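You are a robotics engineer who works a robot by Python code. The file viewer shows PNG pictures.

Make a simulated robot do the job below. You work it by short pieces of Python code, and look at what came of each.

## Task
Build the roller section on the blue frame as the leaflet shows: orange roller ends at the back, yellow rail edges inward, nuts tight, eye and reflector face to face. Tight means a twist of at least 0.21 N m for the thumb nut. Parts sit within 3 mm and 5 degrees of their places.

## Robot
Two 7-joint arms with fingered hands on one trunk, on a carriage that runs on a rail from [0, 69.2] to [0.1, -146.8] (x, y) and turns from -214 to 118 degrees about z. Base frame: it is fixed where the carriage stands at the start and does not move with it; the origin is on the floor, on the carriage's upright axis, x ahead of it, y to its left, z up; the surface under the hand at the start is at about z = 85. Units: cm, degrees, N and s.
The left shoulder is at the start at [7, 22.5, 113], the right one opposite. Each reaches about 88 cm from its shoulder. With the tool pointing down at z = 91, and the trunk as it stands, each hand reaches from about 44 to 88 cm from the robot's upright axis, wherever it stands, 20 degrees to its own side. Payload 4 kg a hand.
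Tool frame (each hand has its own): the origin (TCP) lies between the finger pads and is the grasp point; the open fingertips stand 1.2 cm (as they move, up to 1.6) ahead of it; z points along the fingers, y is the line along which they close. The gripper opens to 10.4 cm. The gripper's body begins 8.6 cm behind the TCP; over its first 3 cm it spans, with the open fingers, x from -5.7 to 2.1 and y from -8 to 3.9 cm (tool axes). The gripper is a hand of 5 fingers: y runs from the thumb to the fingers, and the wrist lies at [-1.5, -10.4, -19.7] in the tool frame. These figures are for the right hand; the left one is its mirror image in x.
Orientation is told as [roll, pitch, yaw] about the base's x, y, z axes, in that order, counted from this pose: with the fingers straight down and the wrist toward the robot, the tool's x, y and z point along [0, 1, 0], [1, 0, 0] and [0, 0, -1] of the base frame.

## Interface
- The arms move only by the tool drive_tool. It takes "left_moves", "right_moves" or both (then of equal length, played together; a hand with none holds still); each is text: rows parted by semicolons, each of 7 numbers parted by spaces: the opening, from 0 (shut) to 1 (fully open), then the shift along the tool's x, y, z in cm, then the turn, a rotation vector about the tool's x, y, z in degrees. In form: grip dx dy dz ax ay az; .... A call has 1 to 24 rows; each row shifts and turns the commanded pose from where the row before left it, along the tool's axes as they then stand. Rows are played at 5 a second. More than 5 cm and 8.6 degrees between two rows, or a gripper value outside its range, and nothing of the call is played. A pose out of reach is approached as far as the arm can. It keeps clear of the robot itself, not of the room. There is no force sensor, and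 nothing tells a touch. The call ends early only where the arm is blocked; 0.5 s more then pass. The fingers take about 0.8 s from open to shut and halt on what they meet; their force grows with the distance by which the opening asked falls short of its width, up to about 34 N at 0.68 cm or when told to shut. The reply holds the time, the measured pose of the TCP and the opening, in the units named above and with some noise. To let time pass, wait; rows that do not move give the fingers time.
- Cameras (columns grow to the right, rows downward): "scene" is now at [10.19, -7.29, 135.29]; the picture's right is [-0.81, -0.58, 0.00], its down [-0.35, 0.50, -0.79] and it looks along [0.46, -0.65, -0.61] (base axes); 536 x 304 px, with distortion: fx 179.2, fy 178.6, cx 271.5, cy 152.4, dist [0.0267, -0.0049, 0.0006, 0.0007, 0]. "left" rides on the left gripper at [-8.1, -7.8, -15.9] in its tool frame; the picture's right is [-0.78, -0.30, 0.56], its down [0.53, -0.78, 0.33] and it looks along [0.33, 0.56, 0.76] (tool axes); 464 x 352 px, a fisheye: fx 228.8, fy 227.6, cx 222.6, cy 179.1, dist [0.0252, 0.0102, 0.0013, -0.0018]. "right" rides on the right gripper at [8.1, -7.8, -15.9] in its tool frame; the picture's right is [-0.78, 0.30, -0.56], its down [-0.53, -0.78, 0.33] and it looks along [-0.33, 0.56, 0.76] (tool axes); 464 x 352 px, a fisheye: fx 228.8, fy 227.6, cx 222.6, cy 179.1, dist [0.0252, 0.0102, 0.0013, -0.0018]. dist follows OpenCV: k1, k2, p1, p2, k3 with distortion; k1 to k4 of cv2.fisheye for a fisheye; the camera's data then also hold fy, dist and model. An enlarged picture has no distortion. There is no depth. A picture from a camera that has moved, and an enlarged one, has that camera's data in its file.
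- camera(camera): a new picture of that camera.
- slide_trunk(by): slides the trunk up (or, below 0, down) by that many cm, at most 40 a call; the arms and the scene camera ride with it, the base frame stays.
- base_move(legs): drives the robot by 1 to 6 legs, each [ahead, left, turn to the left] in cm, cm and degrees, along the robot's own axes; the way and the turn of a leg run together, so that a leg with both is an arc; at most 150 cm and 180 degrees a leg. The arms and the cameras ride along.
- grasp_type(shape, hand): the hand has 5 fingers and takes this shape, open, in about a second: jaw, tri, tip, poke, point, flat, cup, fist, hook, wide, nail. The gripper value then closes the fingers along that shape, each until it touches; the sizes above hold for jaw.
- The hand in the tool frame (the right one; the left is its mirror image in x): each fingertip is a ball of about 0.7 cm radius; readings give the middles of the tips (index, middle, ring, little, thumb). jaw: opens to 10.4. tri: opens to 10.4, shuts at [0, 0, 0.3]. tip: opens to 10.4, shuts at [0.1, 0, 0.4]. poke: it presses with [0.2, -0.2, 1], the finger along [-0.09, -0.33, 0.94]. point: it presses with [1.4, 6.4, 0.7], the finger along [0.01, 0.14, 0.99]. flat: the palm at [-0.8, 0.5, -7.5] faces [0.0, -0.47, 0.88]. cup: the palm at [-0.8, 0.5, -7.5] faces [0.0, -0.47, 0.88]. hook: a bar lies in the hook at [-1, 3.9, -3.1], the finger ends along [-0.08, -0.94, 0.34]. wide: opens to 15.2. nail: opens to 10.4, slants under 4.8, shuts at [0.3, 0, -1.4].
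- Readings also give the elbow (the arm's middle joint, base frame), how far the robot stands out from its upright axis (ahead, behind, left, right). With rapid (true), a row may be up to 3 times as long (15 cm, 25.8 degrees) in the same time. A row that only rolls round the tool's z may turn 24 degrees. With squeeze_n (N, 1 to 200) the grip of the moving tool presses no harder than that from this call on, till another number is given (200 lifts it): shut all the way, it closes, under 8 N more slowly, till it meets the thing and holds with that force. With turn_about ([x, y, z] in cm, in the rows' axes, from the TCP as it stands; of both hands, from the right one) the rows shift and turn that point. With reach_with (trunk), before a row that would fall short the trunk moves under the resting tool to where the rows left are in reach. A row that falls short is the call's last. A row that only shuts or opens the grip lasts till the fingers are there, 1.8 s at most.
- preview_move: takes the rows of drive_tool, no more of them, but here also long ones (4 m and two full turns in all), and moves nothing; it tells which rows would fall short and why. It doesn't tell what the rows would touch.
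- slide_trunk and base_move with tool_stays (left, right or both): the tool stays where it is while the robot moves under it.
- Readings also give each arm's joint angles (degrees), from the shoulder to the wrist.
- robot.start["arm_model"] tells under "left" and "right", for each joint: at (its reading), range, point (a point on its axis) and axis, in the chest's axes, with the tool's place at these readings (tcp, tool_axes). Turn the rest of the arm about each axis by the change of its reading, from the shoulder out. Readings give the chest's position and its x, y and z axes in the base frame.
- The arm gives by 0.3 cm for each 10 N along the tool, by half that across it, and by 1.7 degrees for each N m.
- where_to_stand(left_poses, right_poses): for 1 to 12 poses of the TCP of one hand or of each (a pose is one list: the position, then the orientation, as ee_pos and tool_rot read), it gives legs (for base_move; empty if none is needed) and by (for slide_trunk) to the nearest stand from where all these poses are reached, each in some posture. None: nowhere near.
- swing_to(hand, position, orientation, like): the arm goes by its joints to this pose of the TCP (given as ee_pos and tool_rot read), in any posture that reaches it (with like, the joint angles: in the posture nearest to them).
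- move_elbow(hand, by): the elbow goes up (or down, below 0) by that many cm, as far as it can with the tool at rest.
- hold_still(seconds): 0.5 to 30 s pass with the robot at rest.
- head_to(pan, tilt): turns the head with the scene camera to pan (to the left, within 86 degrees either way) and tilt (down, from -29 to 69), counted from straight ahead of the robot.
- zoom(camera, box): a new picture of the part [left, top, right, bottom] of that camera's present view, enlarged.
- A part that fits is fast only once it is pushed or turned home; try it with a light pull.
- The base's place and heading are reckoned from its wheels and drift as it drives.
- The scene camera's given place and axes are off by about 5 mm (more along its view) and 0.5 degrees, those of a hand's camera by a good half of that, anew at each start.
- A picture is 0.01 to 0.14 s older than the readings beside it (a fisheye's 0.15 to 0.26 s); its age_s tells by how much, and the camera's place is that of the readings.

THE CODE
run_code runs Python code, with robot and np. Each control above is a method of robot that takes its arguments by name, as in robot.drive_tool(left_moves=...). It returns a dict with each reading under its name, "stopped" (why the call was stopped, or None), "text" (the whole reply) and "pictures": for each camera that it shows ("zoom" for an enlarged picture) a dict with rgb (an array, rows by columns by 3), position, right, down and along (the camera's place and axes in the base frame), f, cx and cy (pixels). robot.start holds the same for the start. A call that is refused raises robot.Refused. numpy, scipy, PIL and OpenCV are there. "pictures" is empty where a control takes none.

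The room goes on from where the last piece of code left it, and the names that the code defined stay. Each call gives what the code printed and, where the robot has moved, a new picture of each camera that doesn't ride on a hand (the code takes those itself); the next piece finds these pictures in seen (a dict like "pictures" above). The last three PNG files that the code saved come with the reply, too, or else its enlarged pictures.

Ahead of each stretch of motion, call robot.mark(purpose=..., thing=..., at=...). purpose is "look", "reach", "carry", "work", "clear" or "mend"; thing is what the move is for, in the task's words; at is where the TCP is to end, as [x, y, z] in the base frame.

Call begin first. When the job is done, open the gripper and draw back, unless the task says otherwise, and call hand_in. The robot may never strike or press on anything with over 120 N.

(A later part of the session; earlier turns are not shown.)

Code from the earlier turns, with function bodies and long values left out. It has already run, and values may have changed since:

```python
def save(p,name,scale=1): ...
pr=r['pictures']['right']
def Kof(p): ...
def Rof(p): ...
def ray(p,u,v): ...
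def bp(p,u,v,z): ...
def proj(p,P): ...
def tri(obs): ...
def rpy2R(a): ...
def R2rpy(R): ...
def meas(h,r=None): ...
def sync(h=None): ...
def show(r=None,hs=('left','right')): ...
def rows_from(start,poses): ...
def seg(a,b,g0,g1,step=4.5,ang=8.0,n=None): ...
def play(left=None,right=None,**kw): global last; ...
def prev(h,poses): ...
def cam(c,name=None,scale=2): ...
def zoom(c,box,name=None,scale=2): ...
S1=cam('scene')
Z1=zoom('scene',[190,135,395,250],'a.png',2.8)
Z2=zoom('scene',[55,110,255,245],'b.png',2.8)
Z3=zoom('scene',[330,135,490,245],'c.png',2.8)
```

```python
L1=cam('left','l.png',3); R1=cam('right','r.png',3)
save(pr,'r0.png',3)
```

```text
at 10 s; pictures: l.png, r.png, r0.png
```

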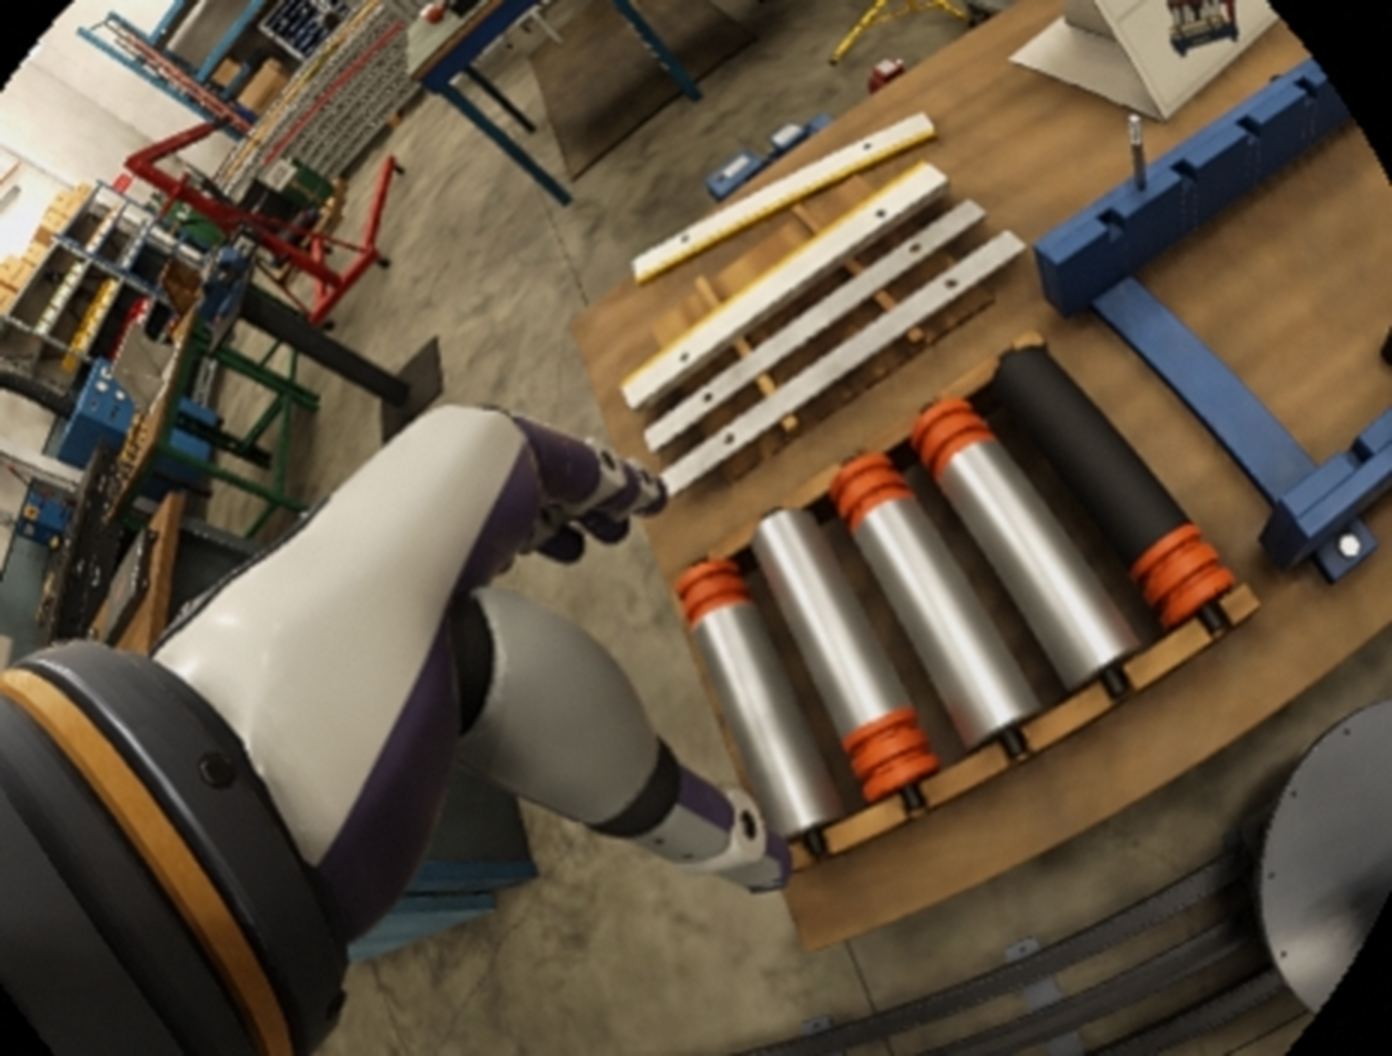

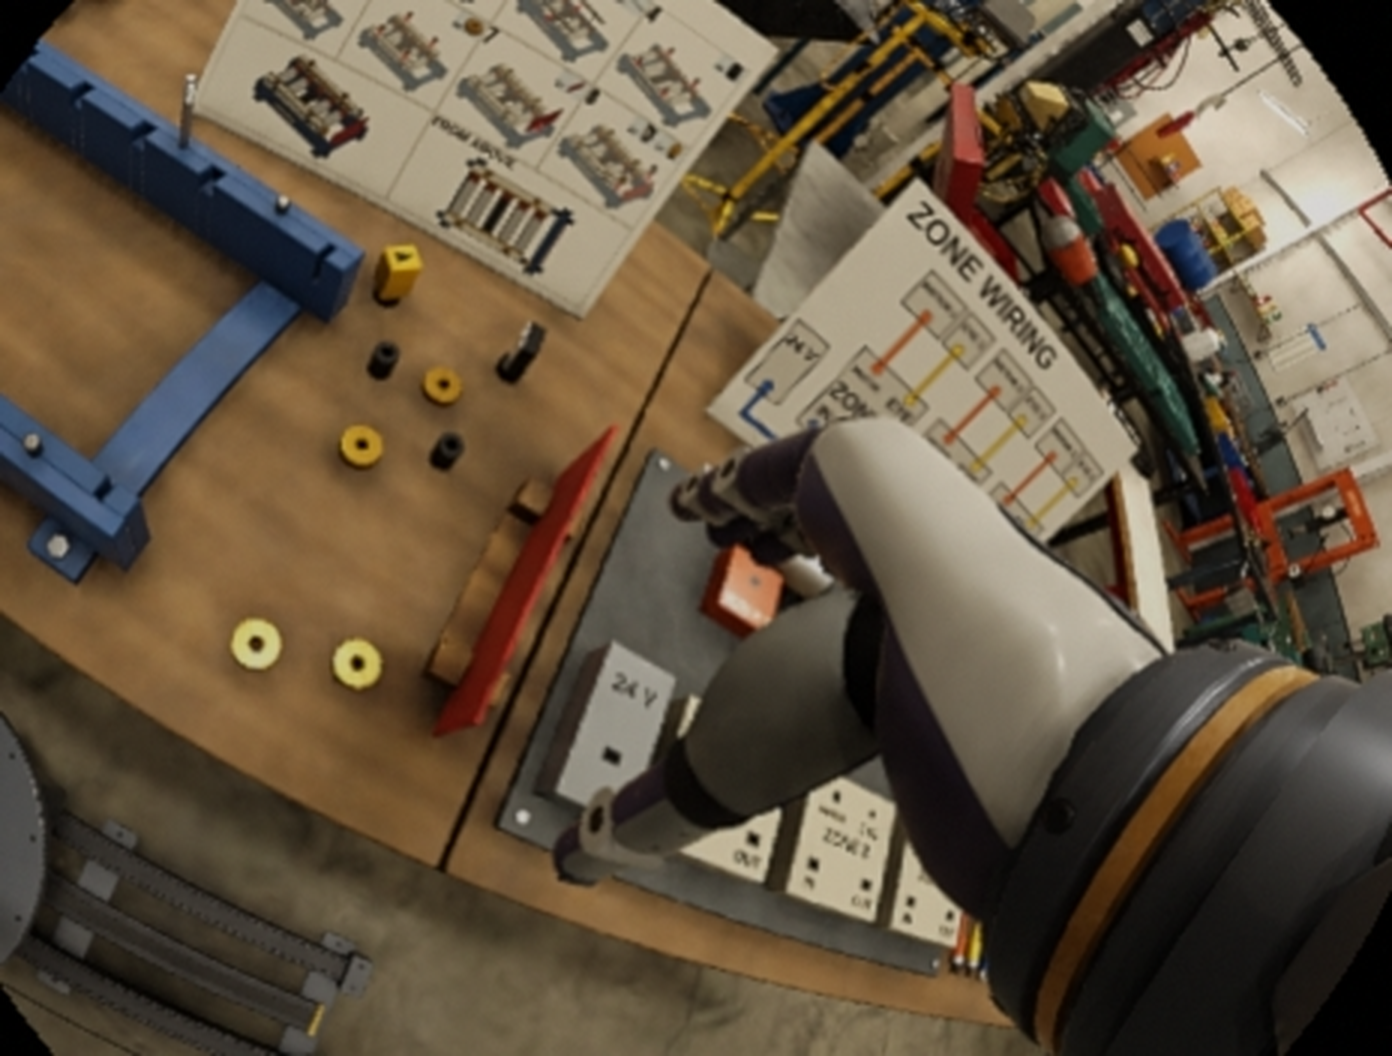

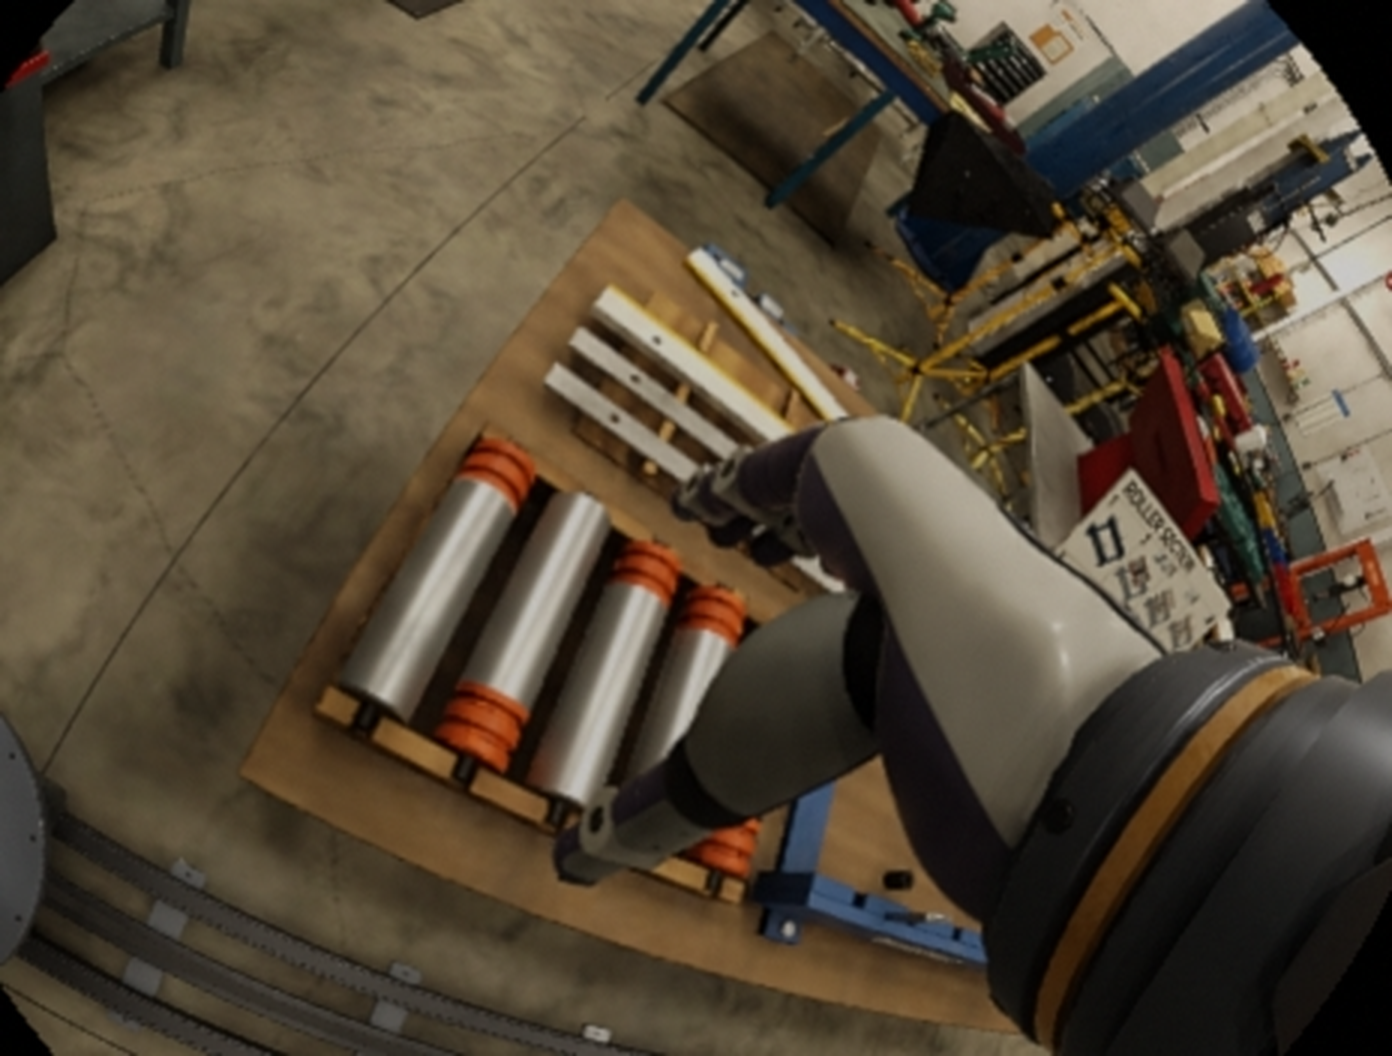

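```python
LZ1=zoom('left',[340,0,464,110],'a.png',2.8)
RZ1=zoom('right',[0,0,200,180],'b.png',2.8)
LZ2=zoom('left',[360,100,464,220],'c.png',2.8)
```

```text
at 10 s; pictures: a.png, b.png, c.png
```

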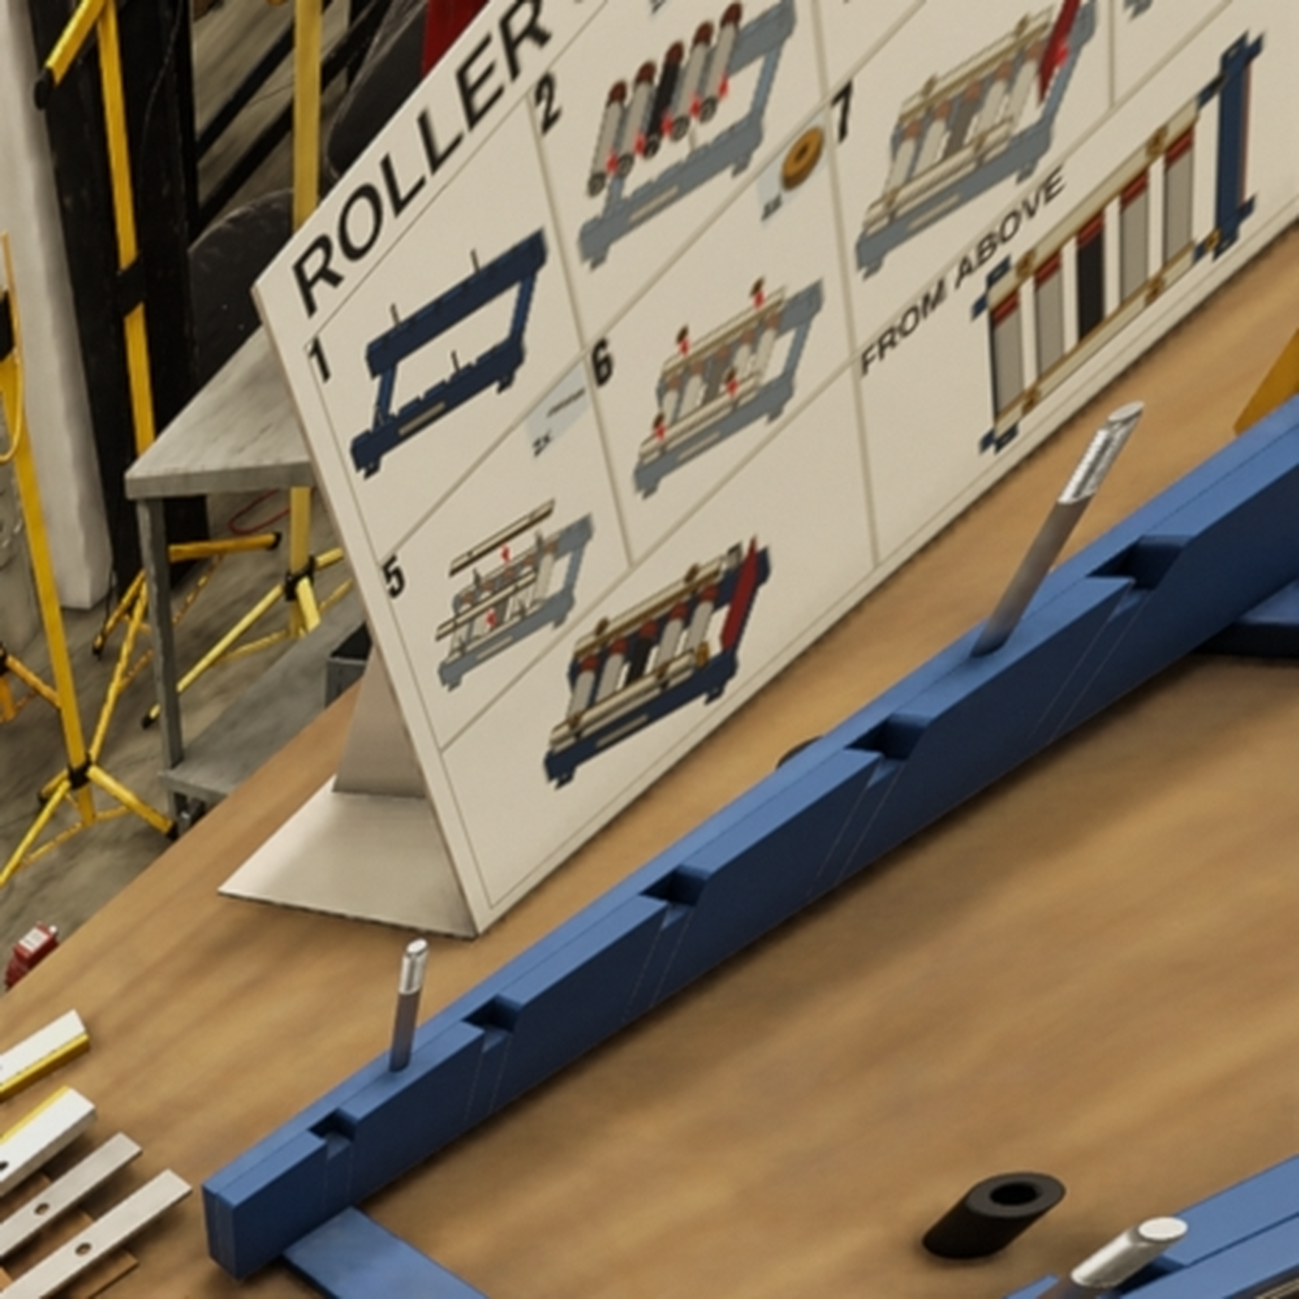

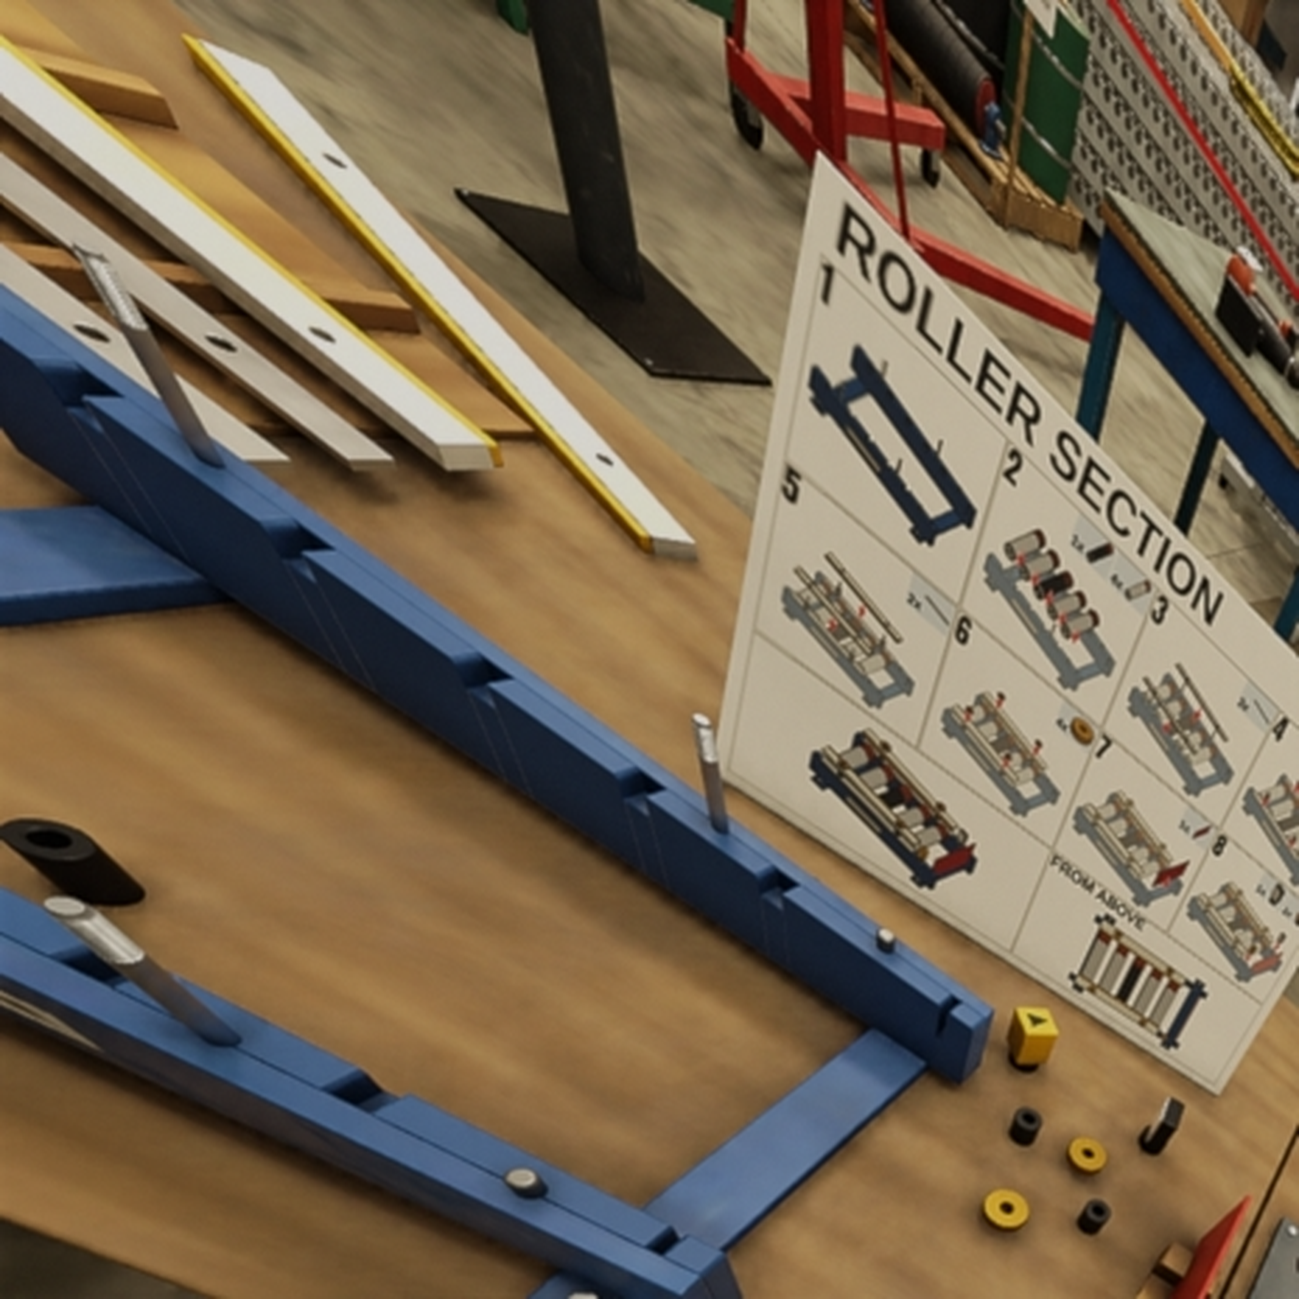

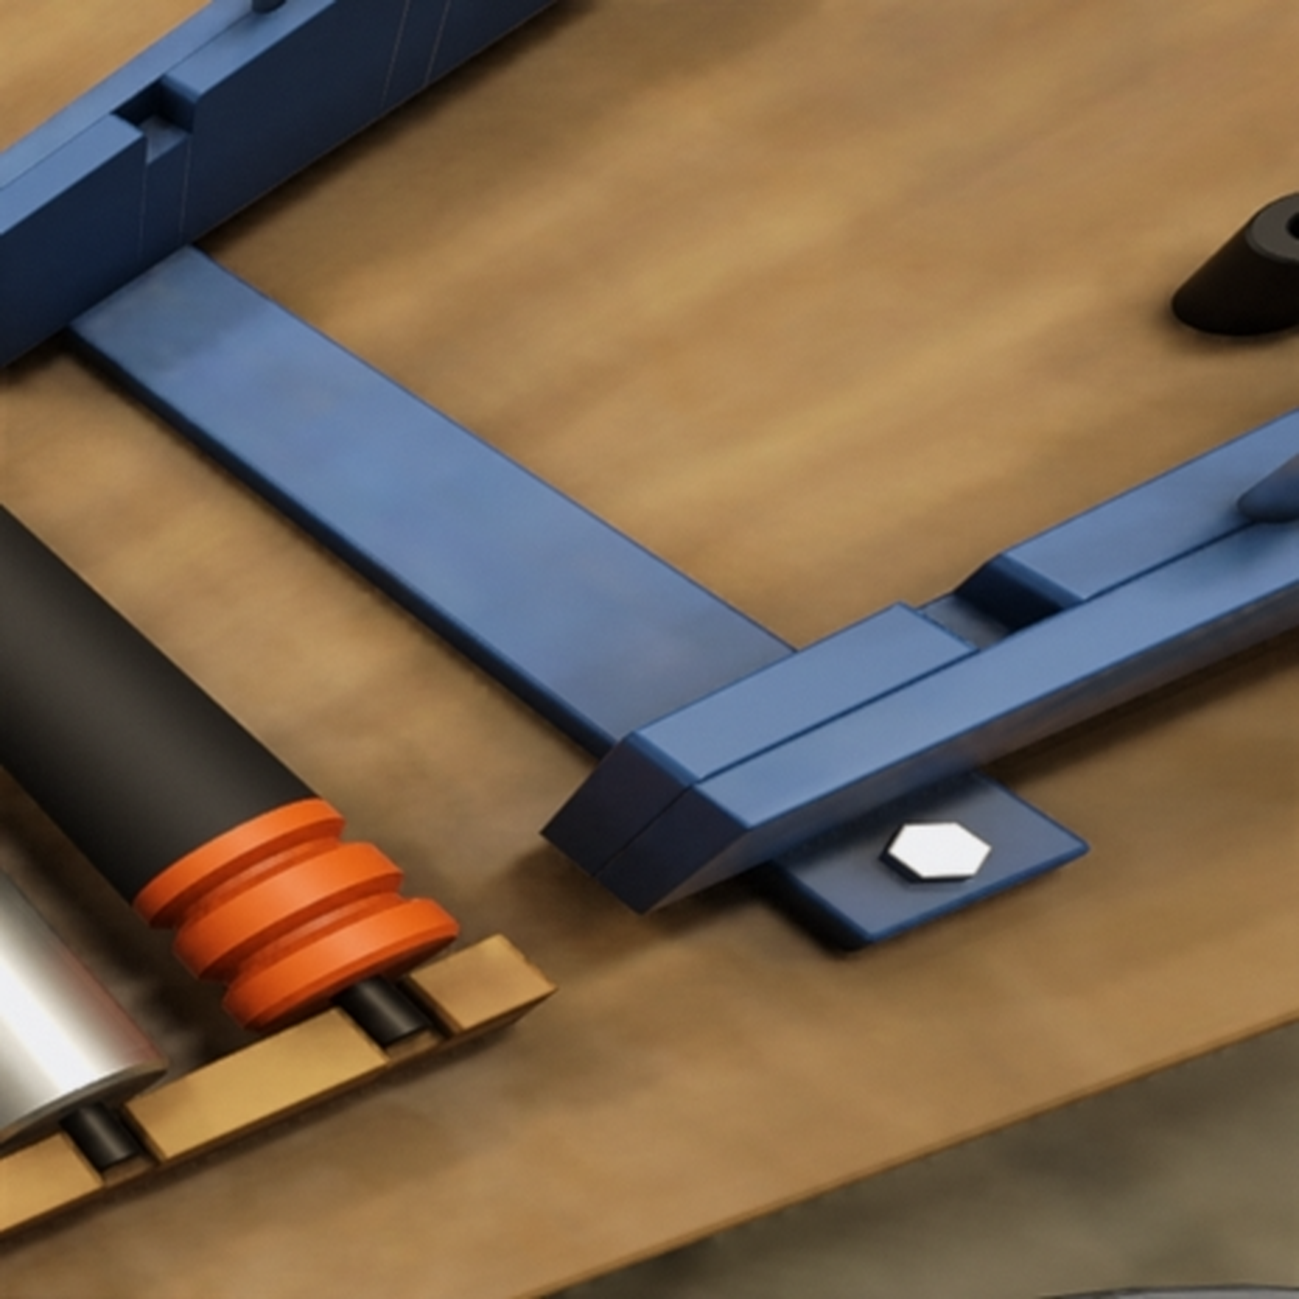

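```python
def U(p,u,v,s=2.8): return (p,(u+0.5)/s-0.5,(v+0.5)/s-0.5)
pts={
'sBL':[U(Z1,382,47),U(LZ1,418,946),U(RZ1,88,254)],
'sBR':[U(Z1,858,46),U(LZ1,1127,410),U(RZ1,702,720)],
'sFL':[U(Z1,298,470),U(LZ1,1163,1229),U(Z2,1215,562)],
'sFR':[U(Z1,967,469),U(RZ1,66,907),U(Z3,82,491)],
'sBLb':[U(Z1,394,147),U(LZ1,399,1064),U(RZ1,213,461)],
'sBRb':[U(Z1,843,147),U(LZ1,985,650),U(RZ1,720,827)],
'pB':[U(Z1,1043,131),U(RZ1,886,936)],
'pF':[U(Z1,1214,555),U(RZ1,522,1180)],
'spI':[U(Z1,570,521),U(LZ1,1014,1194),U(RZ1,47,840)],
'sp1':[U(Z3,388,243),U(RZ1,1026,1117)],
'sp2':[U(Z3,590,297),U(RZ1,1097,1209)],
'n1':[U(Z3,470,240),U(RZ1,1087,1153)],
'n2':[U(Z3,500,371),U(RZ1,1006,1208)],
'n3':[U(Z3,852,644),U(R1,357,663,3)],
'n4':[U(Z3,727,703),U(R1,256,643,3)],
'boltL':[U(Z1,208,721),U(LZ2,939,849)],
'cFLo':[U(Z1,56,607),U(LZ2,746,828)],
'cFLi':[U(Z1,77,544),U(LZ2,635,733)],
'cBLi':[U(Z1,202,164),U(LZ1,224,1203)],
'cBRi':[U(Z1,1182,164),U(RZ1,975,1043)],
'cBRo':[U(Z1,1165,131),U(RZ1,992,1013)],
'k1R':[U(Z2,1099,271),U(LZ1,83,1248),U(RZ1,92,332)],
'k2R':[U(Z2,1118,220),U(LZ1,41,1208),U(RZ1,221,344)],
'r1R':[U(Z2,1132,166),U(L1,880,213,3),U(RZ1,321,335)],
'r2R':[U(Z2,1233,100),U(L1,867,146,3),U(RZ1,604,459)],
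'k1L':[U(Z2,755,272),U(L1,729,438,3)],
'k2L':[U(Z2,792,220),U(L1,708,397,3)],
'r1L':[U(Z2,821,166),U(L1,684,357,3)],
'r2L':[U(Z2,991,62),U(L1,685,239,3),U(RZ1,335,160)],
'leafBL':[U(Z1,646,124),U(LZ1,479,934),U(RZ1,719,776)],
'leafBR':[U(Z1,1322,63),U(RZ1,1217,1093)],
'leafTL':[(S1,273.3,76),U(LZ1,258,287),U(RZ1,820,151)],
'redB':[U(Z3,793,124),U(R1,613,428,3)],
'redF':[U(Z3,1206,570),U(R1,437,733,3)],
}
for k,v in pts.items(): print(k,*tri(v))
print(bp(*U(LZ1,800,760),87.5))
for p in (Z1,LZ1): print({a:b for a,b in p.items() if a!='rgb'},p['rgb'].shape)
```

```text
sBL [ 62.76 -86.46  98.38] [0.69, 0.23, 0.55]
sBR [  62.8  -108.15   98.44] [0.52, 0.19, 0.36]
sFL [ 39.66 -86.19  98.98] [0.07, 0.07, 0.02]
sFR [  40.11 -108.13   98.23] [0.1, 0.19, 0.09]
sBLb [ 62.85 -86.42  92.39] [0.63, 0.27, 0.44]
sBRb [  62.8  -108.11   92.37] [0.46, 0.2, 0.27]
pB [  62.94 -117.72   93.29] [0.4, 0.4]
pF [  40.   -117.78   93.19] [0.14, 0.14]
spI [ 45.18 -95.06  87.33] [0.46, 0.21, 0.33]
sp1 [  61.43 -129.34   87.71] [0.37, 0.37]
sp2 [  57.85 -137.14   87.86] [0.28, 0.28]
n1 [  62.62 -134.14   86.7 ] [0.38, 0.38]
n2 [  54.54 -132.03   86.6 ] [0.3, 0.3]
n3 [  41.49 -139.27   86.65] [0.12, 0.12]
n4 [  39.33 -133.41   86.49] [0.08, 0.08]
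boltL [ 37.18 -81.62  87.35] [0.03, 0.03]
cFLo [ 38.4  -77.21  93.06] [0.03, 0.03]
cFLi [ 40.8  -77.27  93.21] [0.01, 0.01]
cBLi [ 61.34 -77.08  93.17] [0.08, 0.08]
cBRi [  61.71 -124.65   91.75] [0.77, 0.77]
cBRo [  63.98 -124.33   92.27] [0.51, 0.51]
k1R [ 69.68 -72.51  87.24] [0.85, 0.32, 0.58]
k2R [ 74.93 -72.48  87.22] [0.92, 0.3, 0.67]
r1R [ 80.15 -72.43  87.96] [0.98, 0.27, 0.77]
r2R [ 91.68 -77.48  86.14] [1.09, 0.3, 0.83]
k1L [ 67.93 -51.57  89.42] [0.14, 0.14]
k2L [ 72.82 -51.65  89.58] [0.27, 0.27]
r1L [ 77.83 -51.6   90.25] [0.35, 0.35]
r2L [ 97.59 -56.56  86.16] [1.22, 0.38, 0.88]
leafBL [ 72.99 -99.22  85.19] [0.78, 0.3, 0.52]
leafBR [  78.19 -140.36   85.93] [0.38, 0.38]
leafTL [ 87.62 -97.11 111.48] [0.89, 0.34, 0.56]
redB [  61.8  -145.42   94.65] [0.39, 0.39]
redF [  38.36 -143.6    96.04] [0.3, 0.3]
[  67.38 -108.59   87.5 ]
{'position': array([ 13.82, -95.84, 134.82]), 'right': array([-0.01, -1.  ,  0.  ]), 'down': array([-0.64,  0.  , -0.77]), 'along': array([ 0.77, -0.  , -0.64]), 'f': 473.0, 'cx': 214.1, 'cy': 48.0, 'age_s': 0.034} (306, 536, 3)
{'position': array([ 34.12, -61.08, 129.09]), 'right': array([-0.3 , -0.77, -0.56]), 'down': array([-0.77,  0.54, -0.33]), 'along': array([ 0.56,  0.33, -0.76]), 'f': 257.3, 'cx': -88.0, 'cy': 551.6, 'age_s': 0.203} (464, 464, 3)
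at 10 s; pictures: none, as the robot has not moved
```

```python
np.set_printoptions(precision=4)
for p in (S1,Z1,Z2,Z3,L1,LZ1,LZ2,R1,RZ1): print(p['position'],p['right'],p['along'],p['f'],p['cx'],p['cy'],p['age_s'])
r=robot.camera(camera='left'); print(r.keys()); print(r['text'])
np.set_printoptions(precision=2)
```

```text
[ 13.82 -95.84 134.82] [-0.0052 -1.      0.    ] [ 0.7662 -0.004  -0.6425] 179.2 271.5 152.4 0.034
[ 13.82 -95.84 134.82] [-0.0052 -1.      0.    ] [ 0.7662 -0.004  -0.6425] 473.0 214.1 48.0 0.034
[ 13.82 -95.84 134.82] [-0.0052 -1.      0.    ] [ 0.7662 -0.004  -0.6425] 407.5 526.6 96.6 0.034
[ 13.82 -95.84 134.82] [-0.0052 -1.      0.    ] [ 0.7662 -0.004  -0.6425] 502.0 -110.3 48.6 0.034
[ 34.12 -61.08 129.09] [-0.3001 -0.7743 -0.5571] [ 0.5573  0.3316 -0.7612] 228.8 222.6 179.1 0.203
[ 34.12 -61.08 129.09] [-0.3001 -0.7743 -0.5571] [ 0.5573  0.3316 -0.7612] 257.3 -88.0 551.6 0.203
[ 34.12 -61.08 129.09] [-0.3001 -0.7743 -0.5571] [ 0.5573  0.3316 -0.7612] 443.3 -300.7 295.5 0.203
[  31.53 -136.9   128.69] [ 0.2907 -0.7766  0.5589] [ 0.5541 -0.3395 -0.76  ] 228.8 222.6 179.1 0.209
[  31.53 -136.9   128.69] [ 0.2907 -0.7766  0.5589] [ 0.5541 -0.3395 -0.76  ] 215.8 462.6 462.6 0.209
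dict_keys(['stopped', 'text', 'taken', 'pictures'])
taken
at 10 s; pictures: none, as the robot has not moved
```

```python
STAND=0
_cam,_zoom=cam,zoom
def tag(p,c):
    p['cam']=c; p['stand']=STAND; p['shot']=(c,tuple(np.round(p['position'],2)),tuple(np.round(p['along'],4))); return p
def cam(c,name=None,scale=2): return tag(_cam(c,name,scale),c)
def zoom(c,box,name=None,scale=2): return tag(_zoom(c,box,name,scale),c)
for p in (S1,Z1,Z2,Z3): tag(p,'scene')
for p in (L1,LZ1,LZ2): tag(p,'left')
for p in (R1,RZ1): tag(p,'right')
A1=zoom('scene',[195,190,285,241],'a.png',2.8)
A2=zoom('scene',[296,190,386,241],'b.png',2.8)
A3=zoom('scene',[208,132,298,183],'c.png',2.8)
A4=zoom('scene',[290,132,380,183])
```

```text
at 10 s; pictures: a.png, b.png, c.png
```

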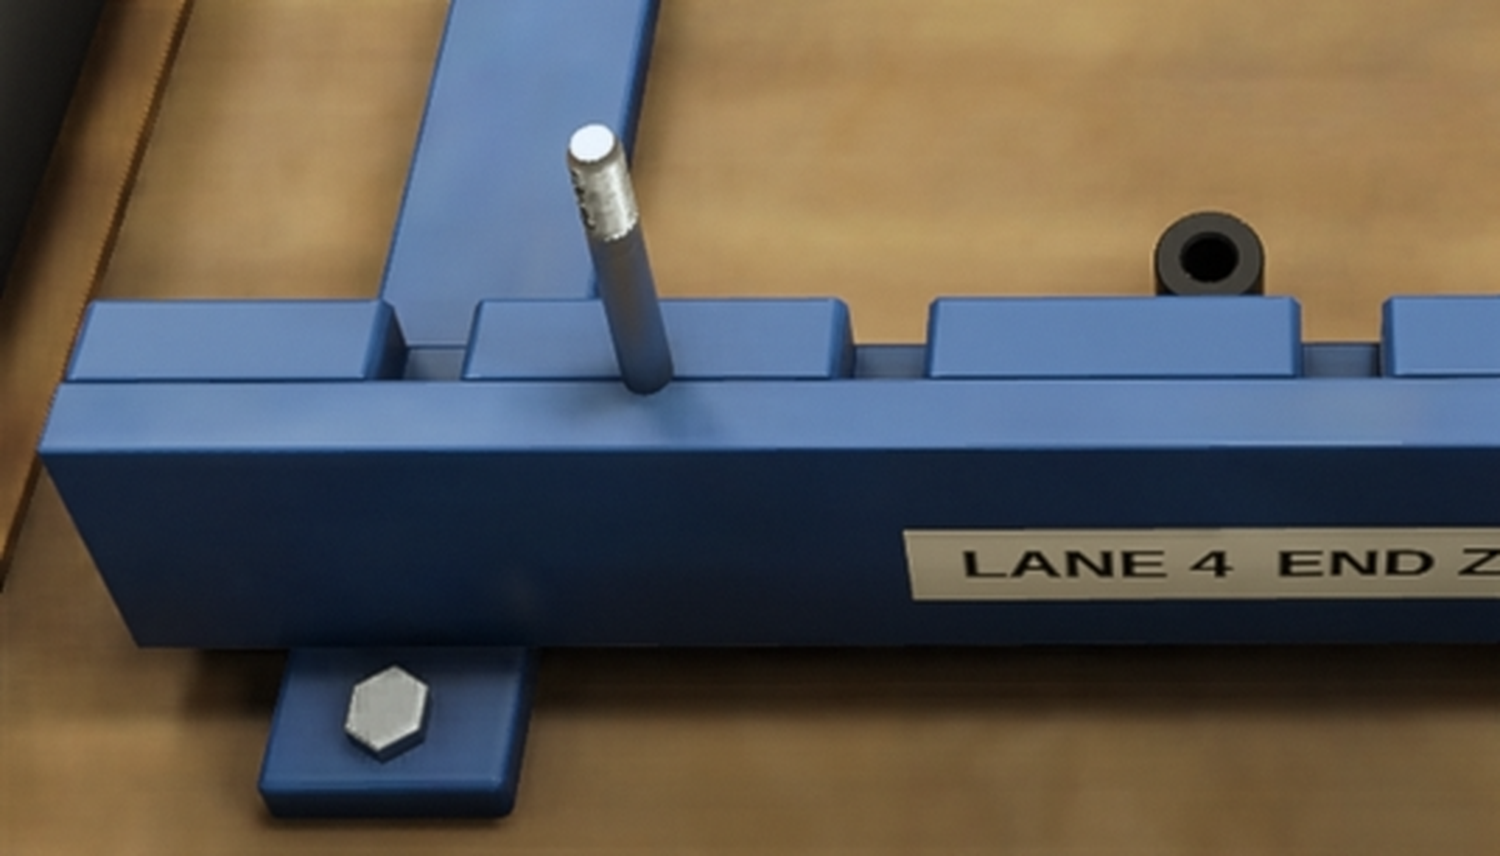

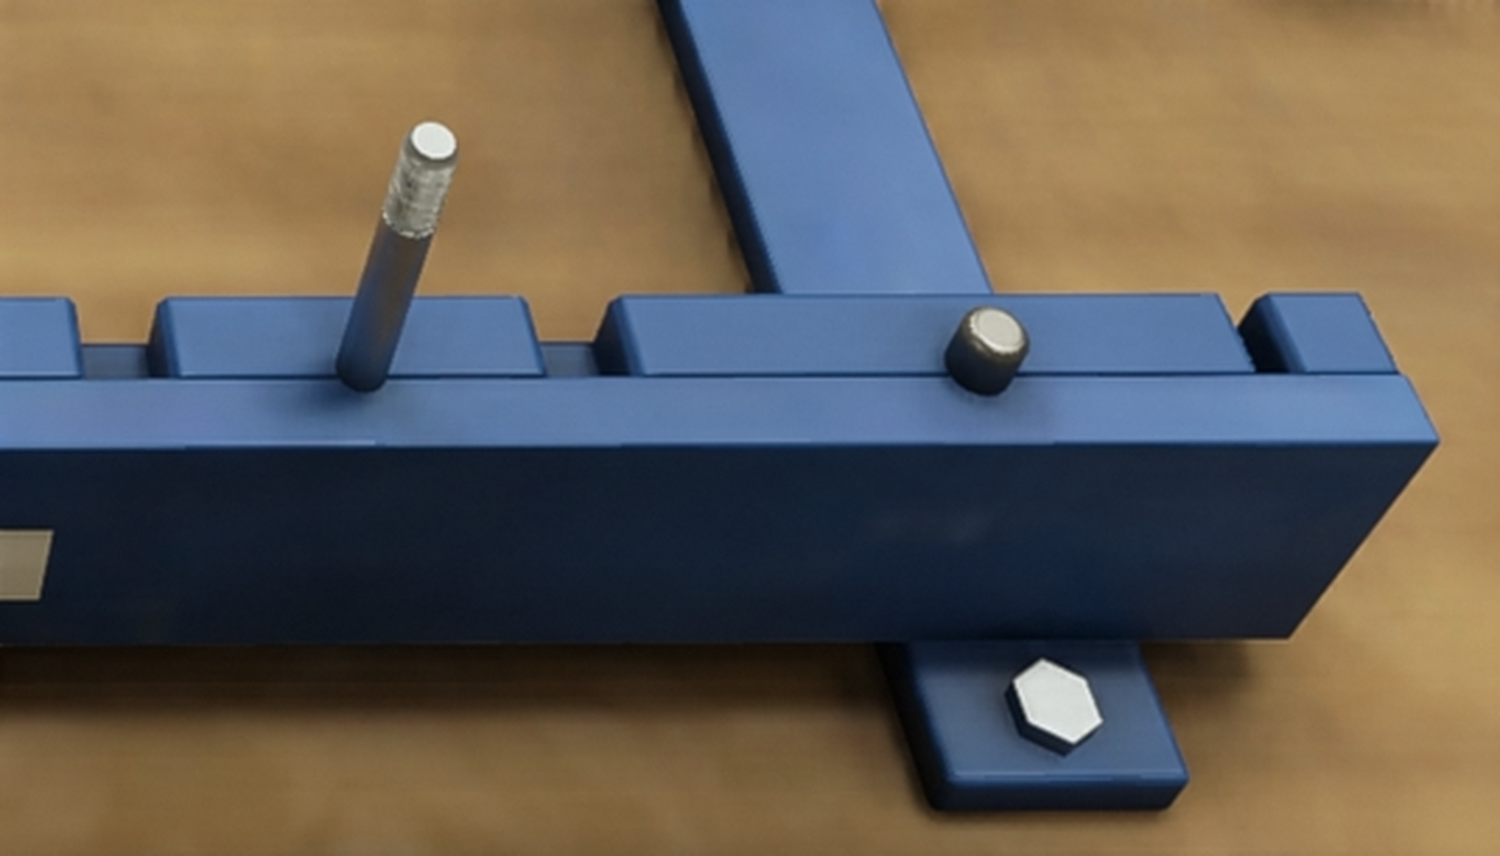

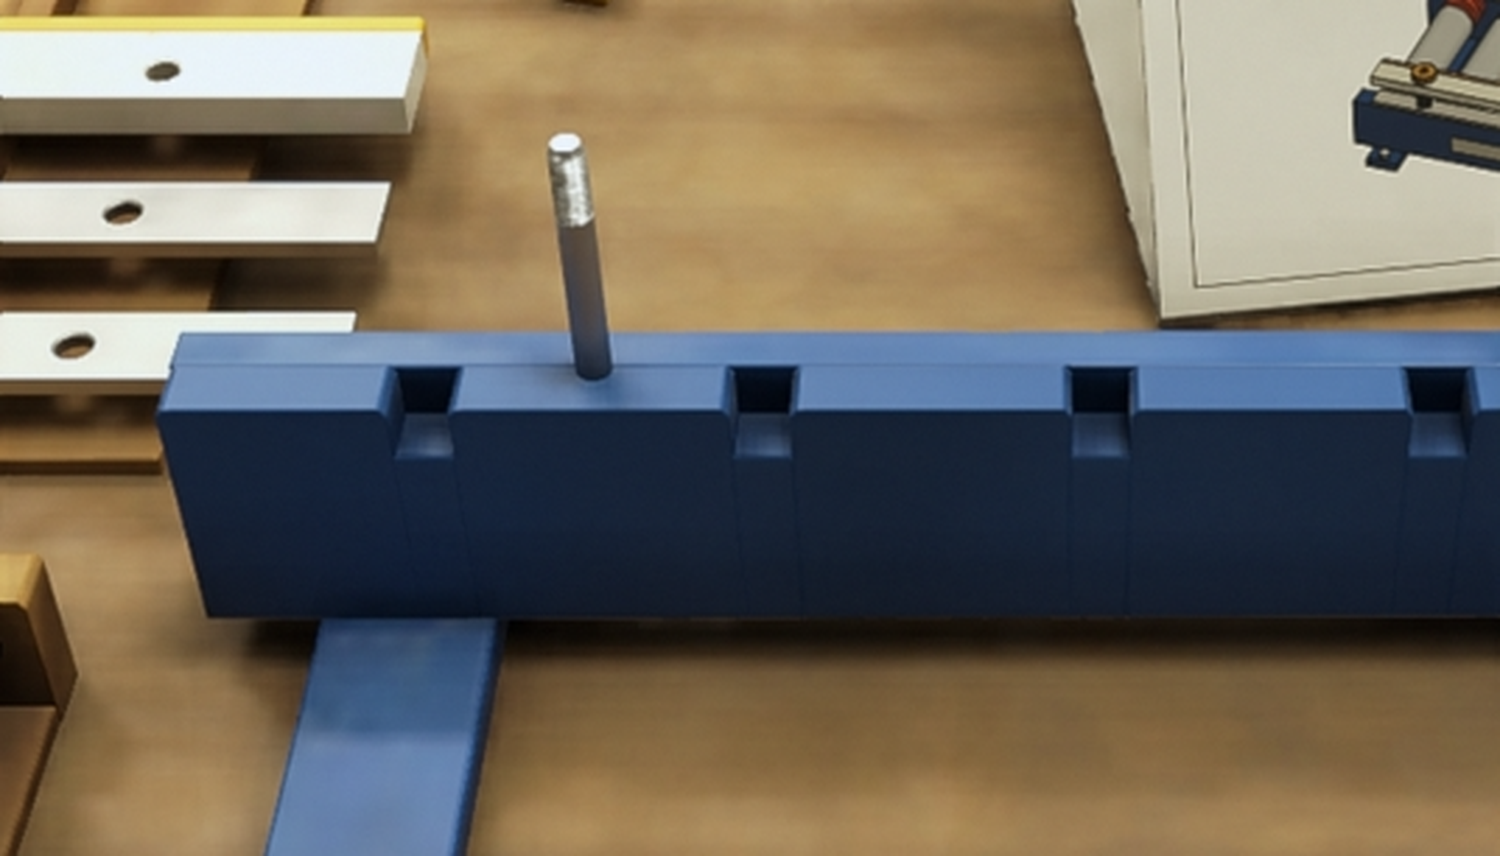

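```python
save(A4,'a.png',2.8)
A5=zoom('scene',[58,190,208,245],'b.png',2.8)
A6=zoom('scene',[105,112,245,180],'c.png',2.8)
```

```text
at 10 s; pictures: a.png, b.png, c.png
```

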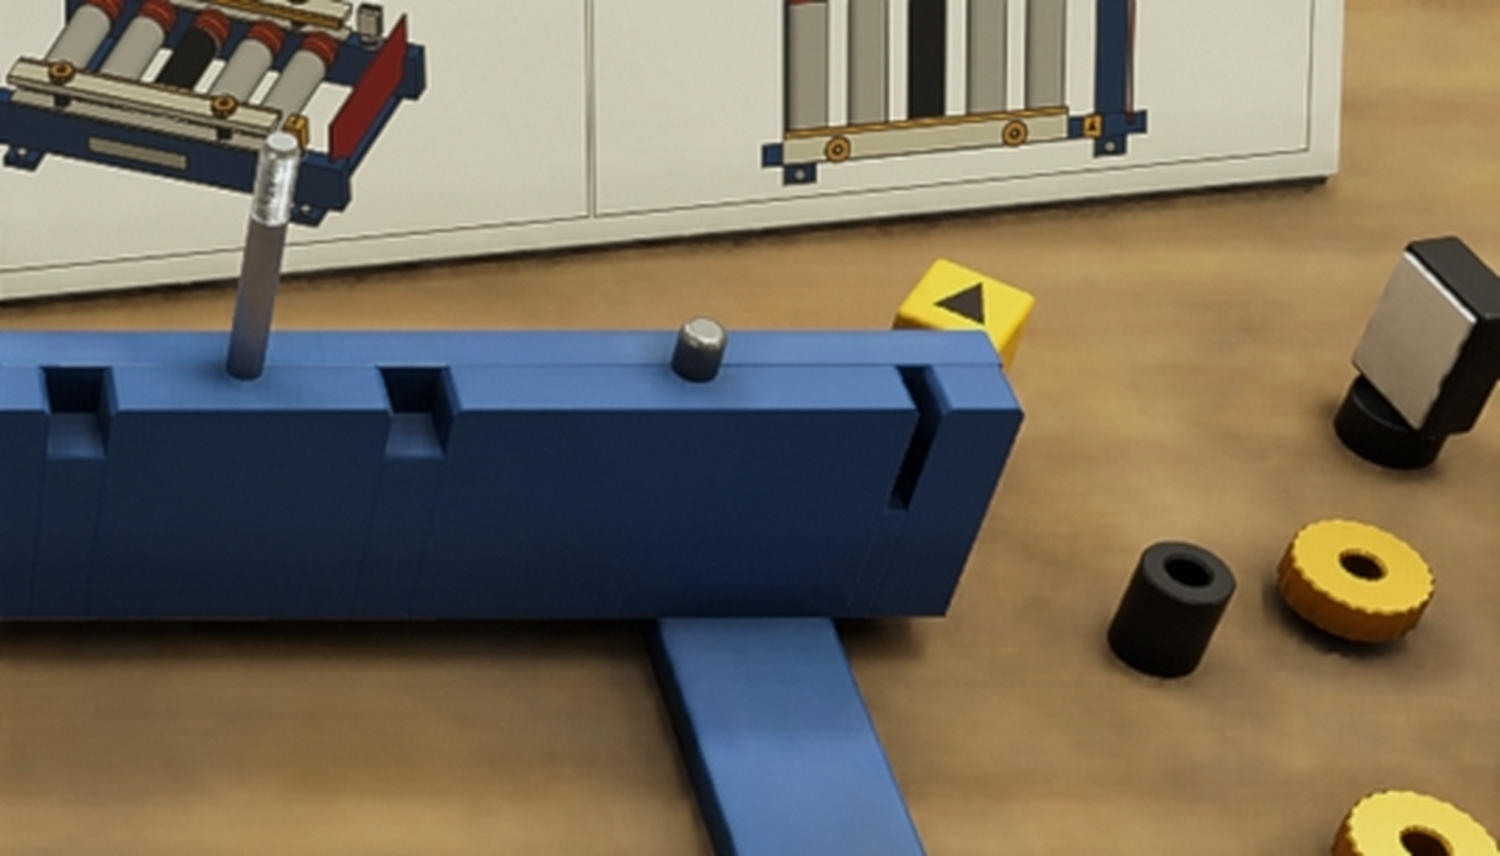

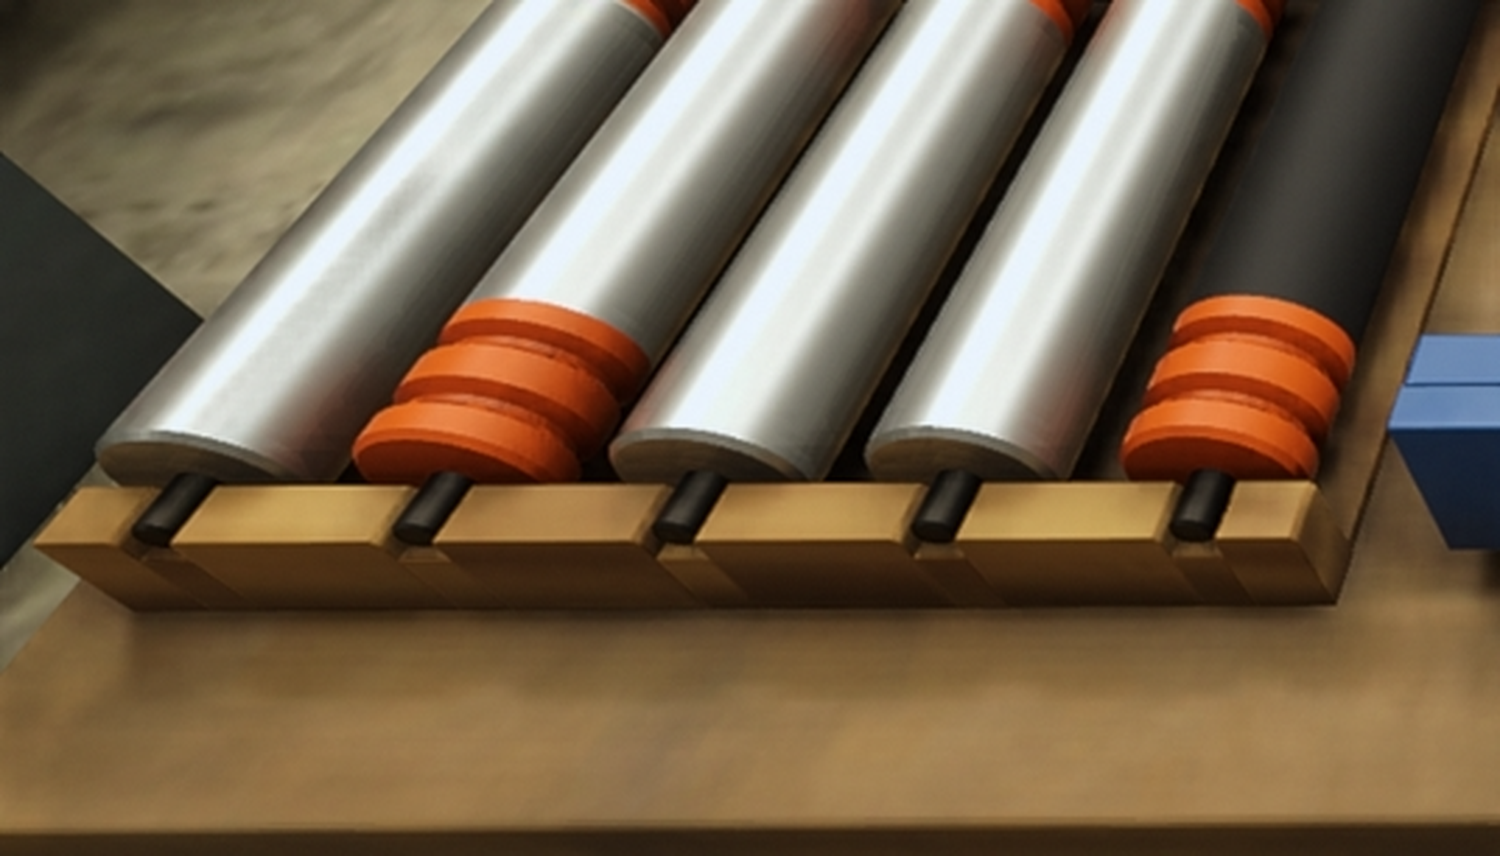

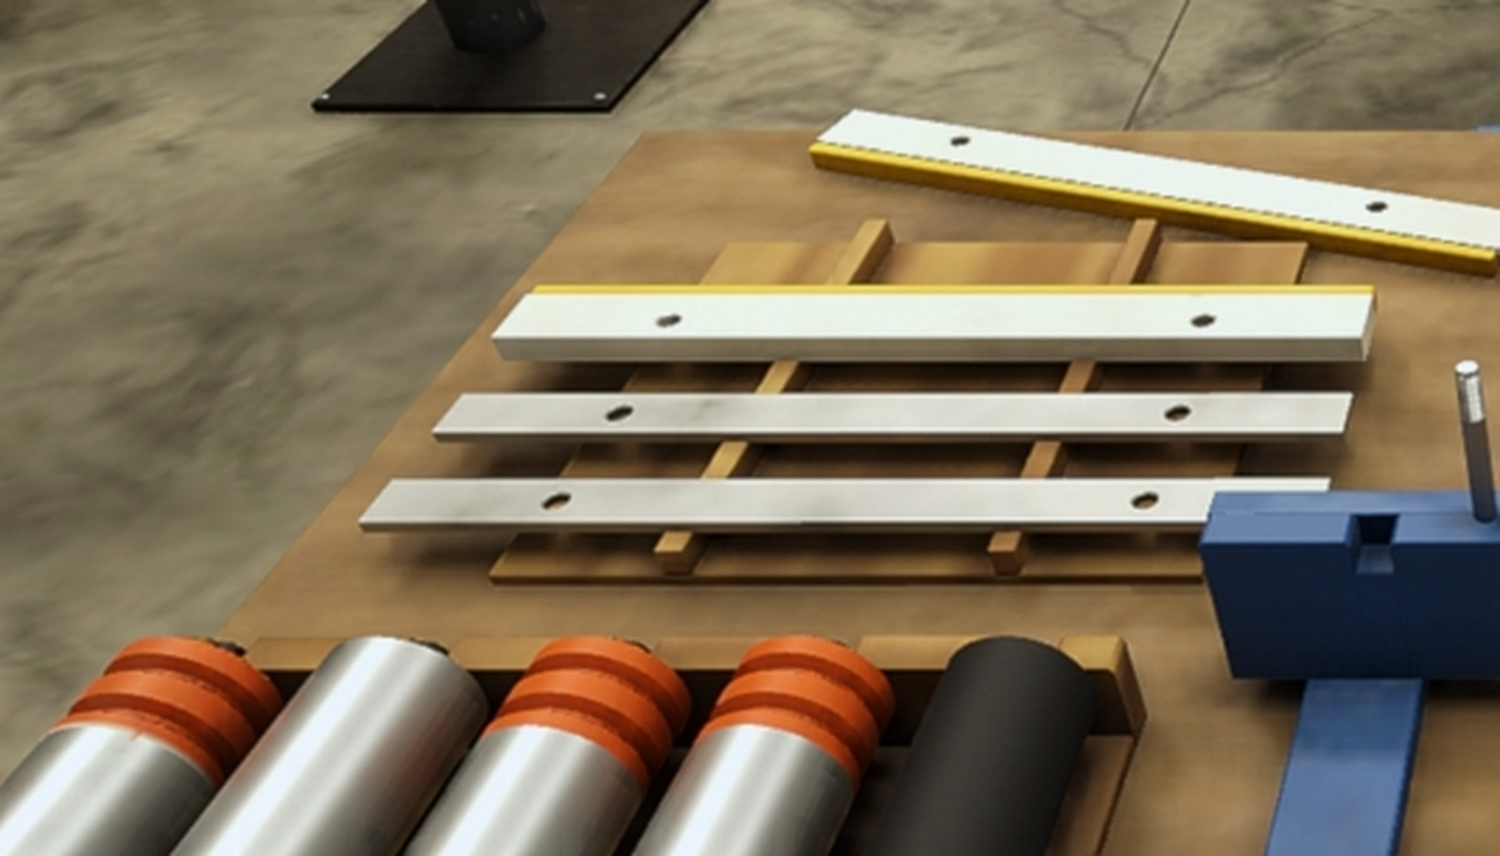

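```python
B1=zoom('left',[245,170,425,305],'a.png',3)
B2=zoom('left',[200,30,390,172],'b.png',3)
B3=zoom('right',[0,110,170,240],'c.png',3)
```

```text
at 10 s; pictures: a.png, b.png, c.png
```

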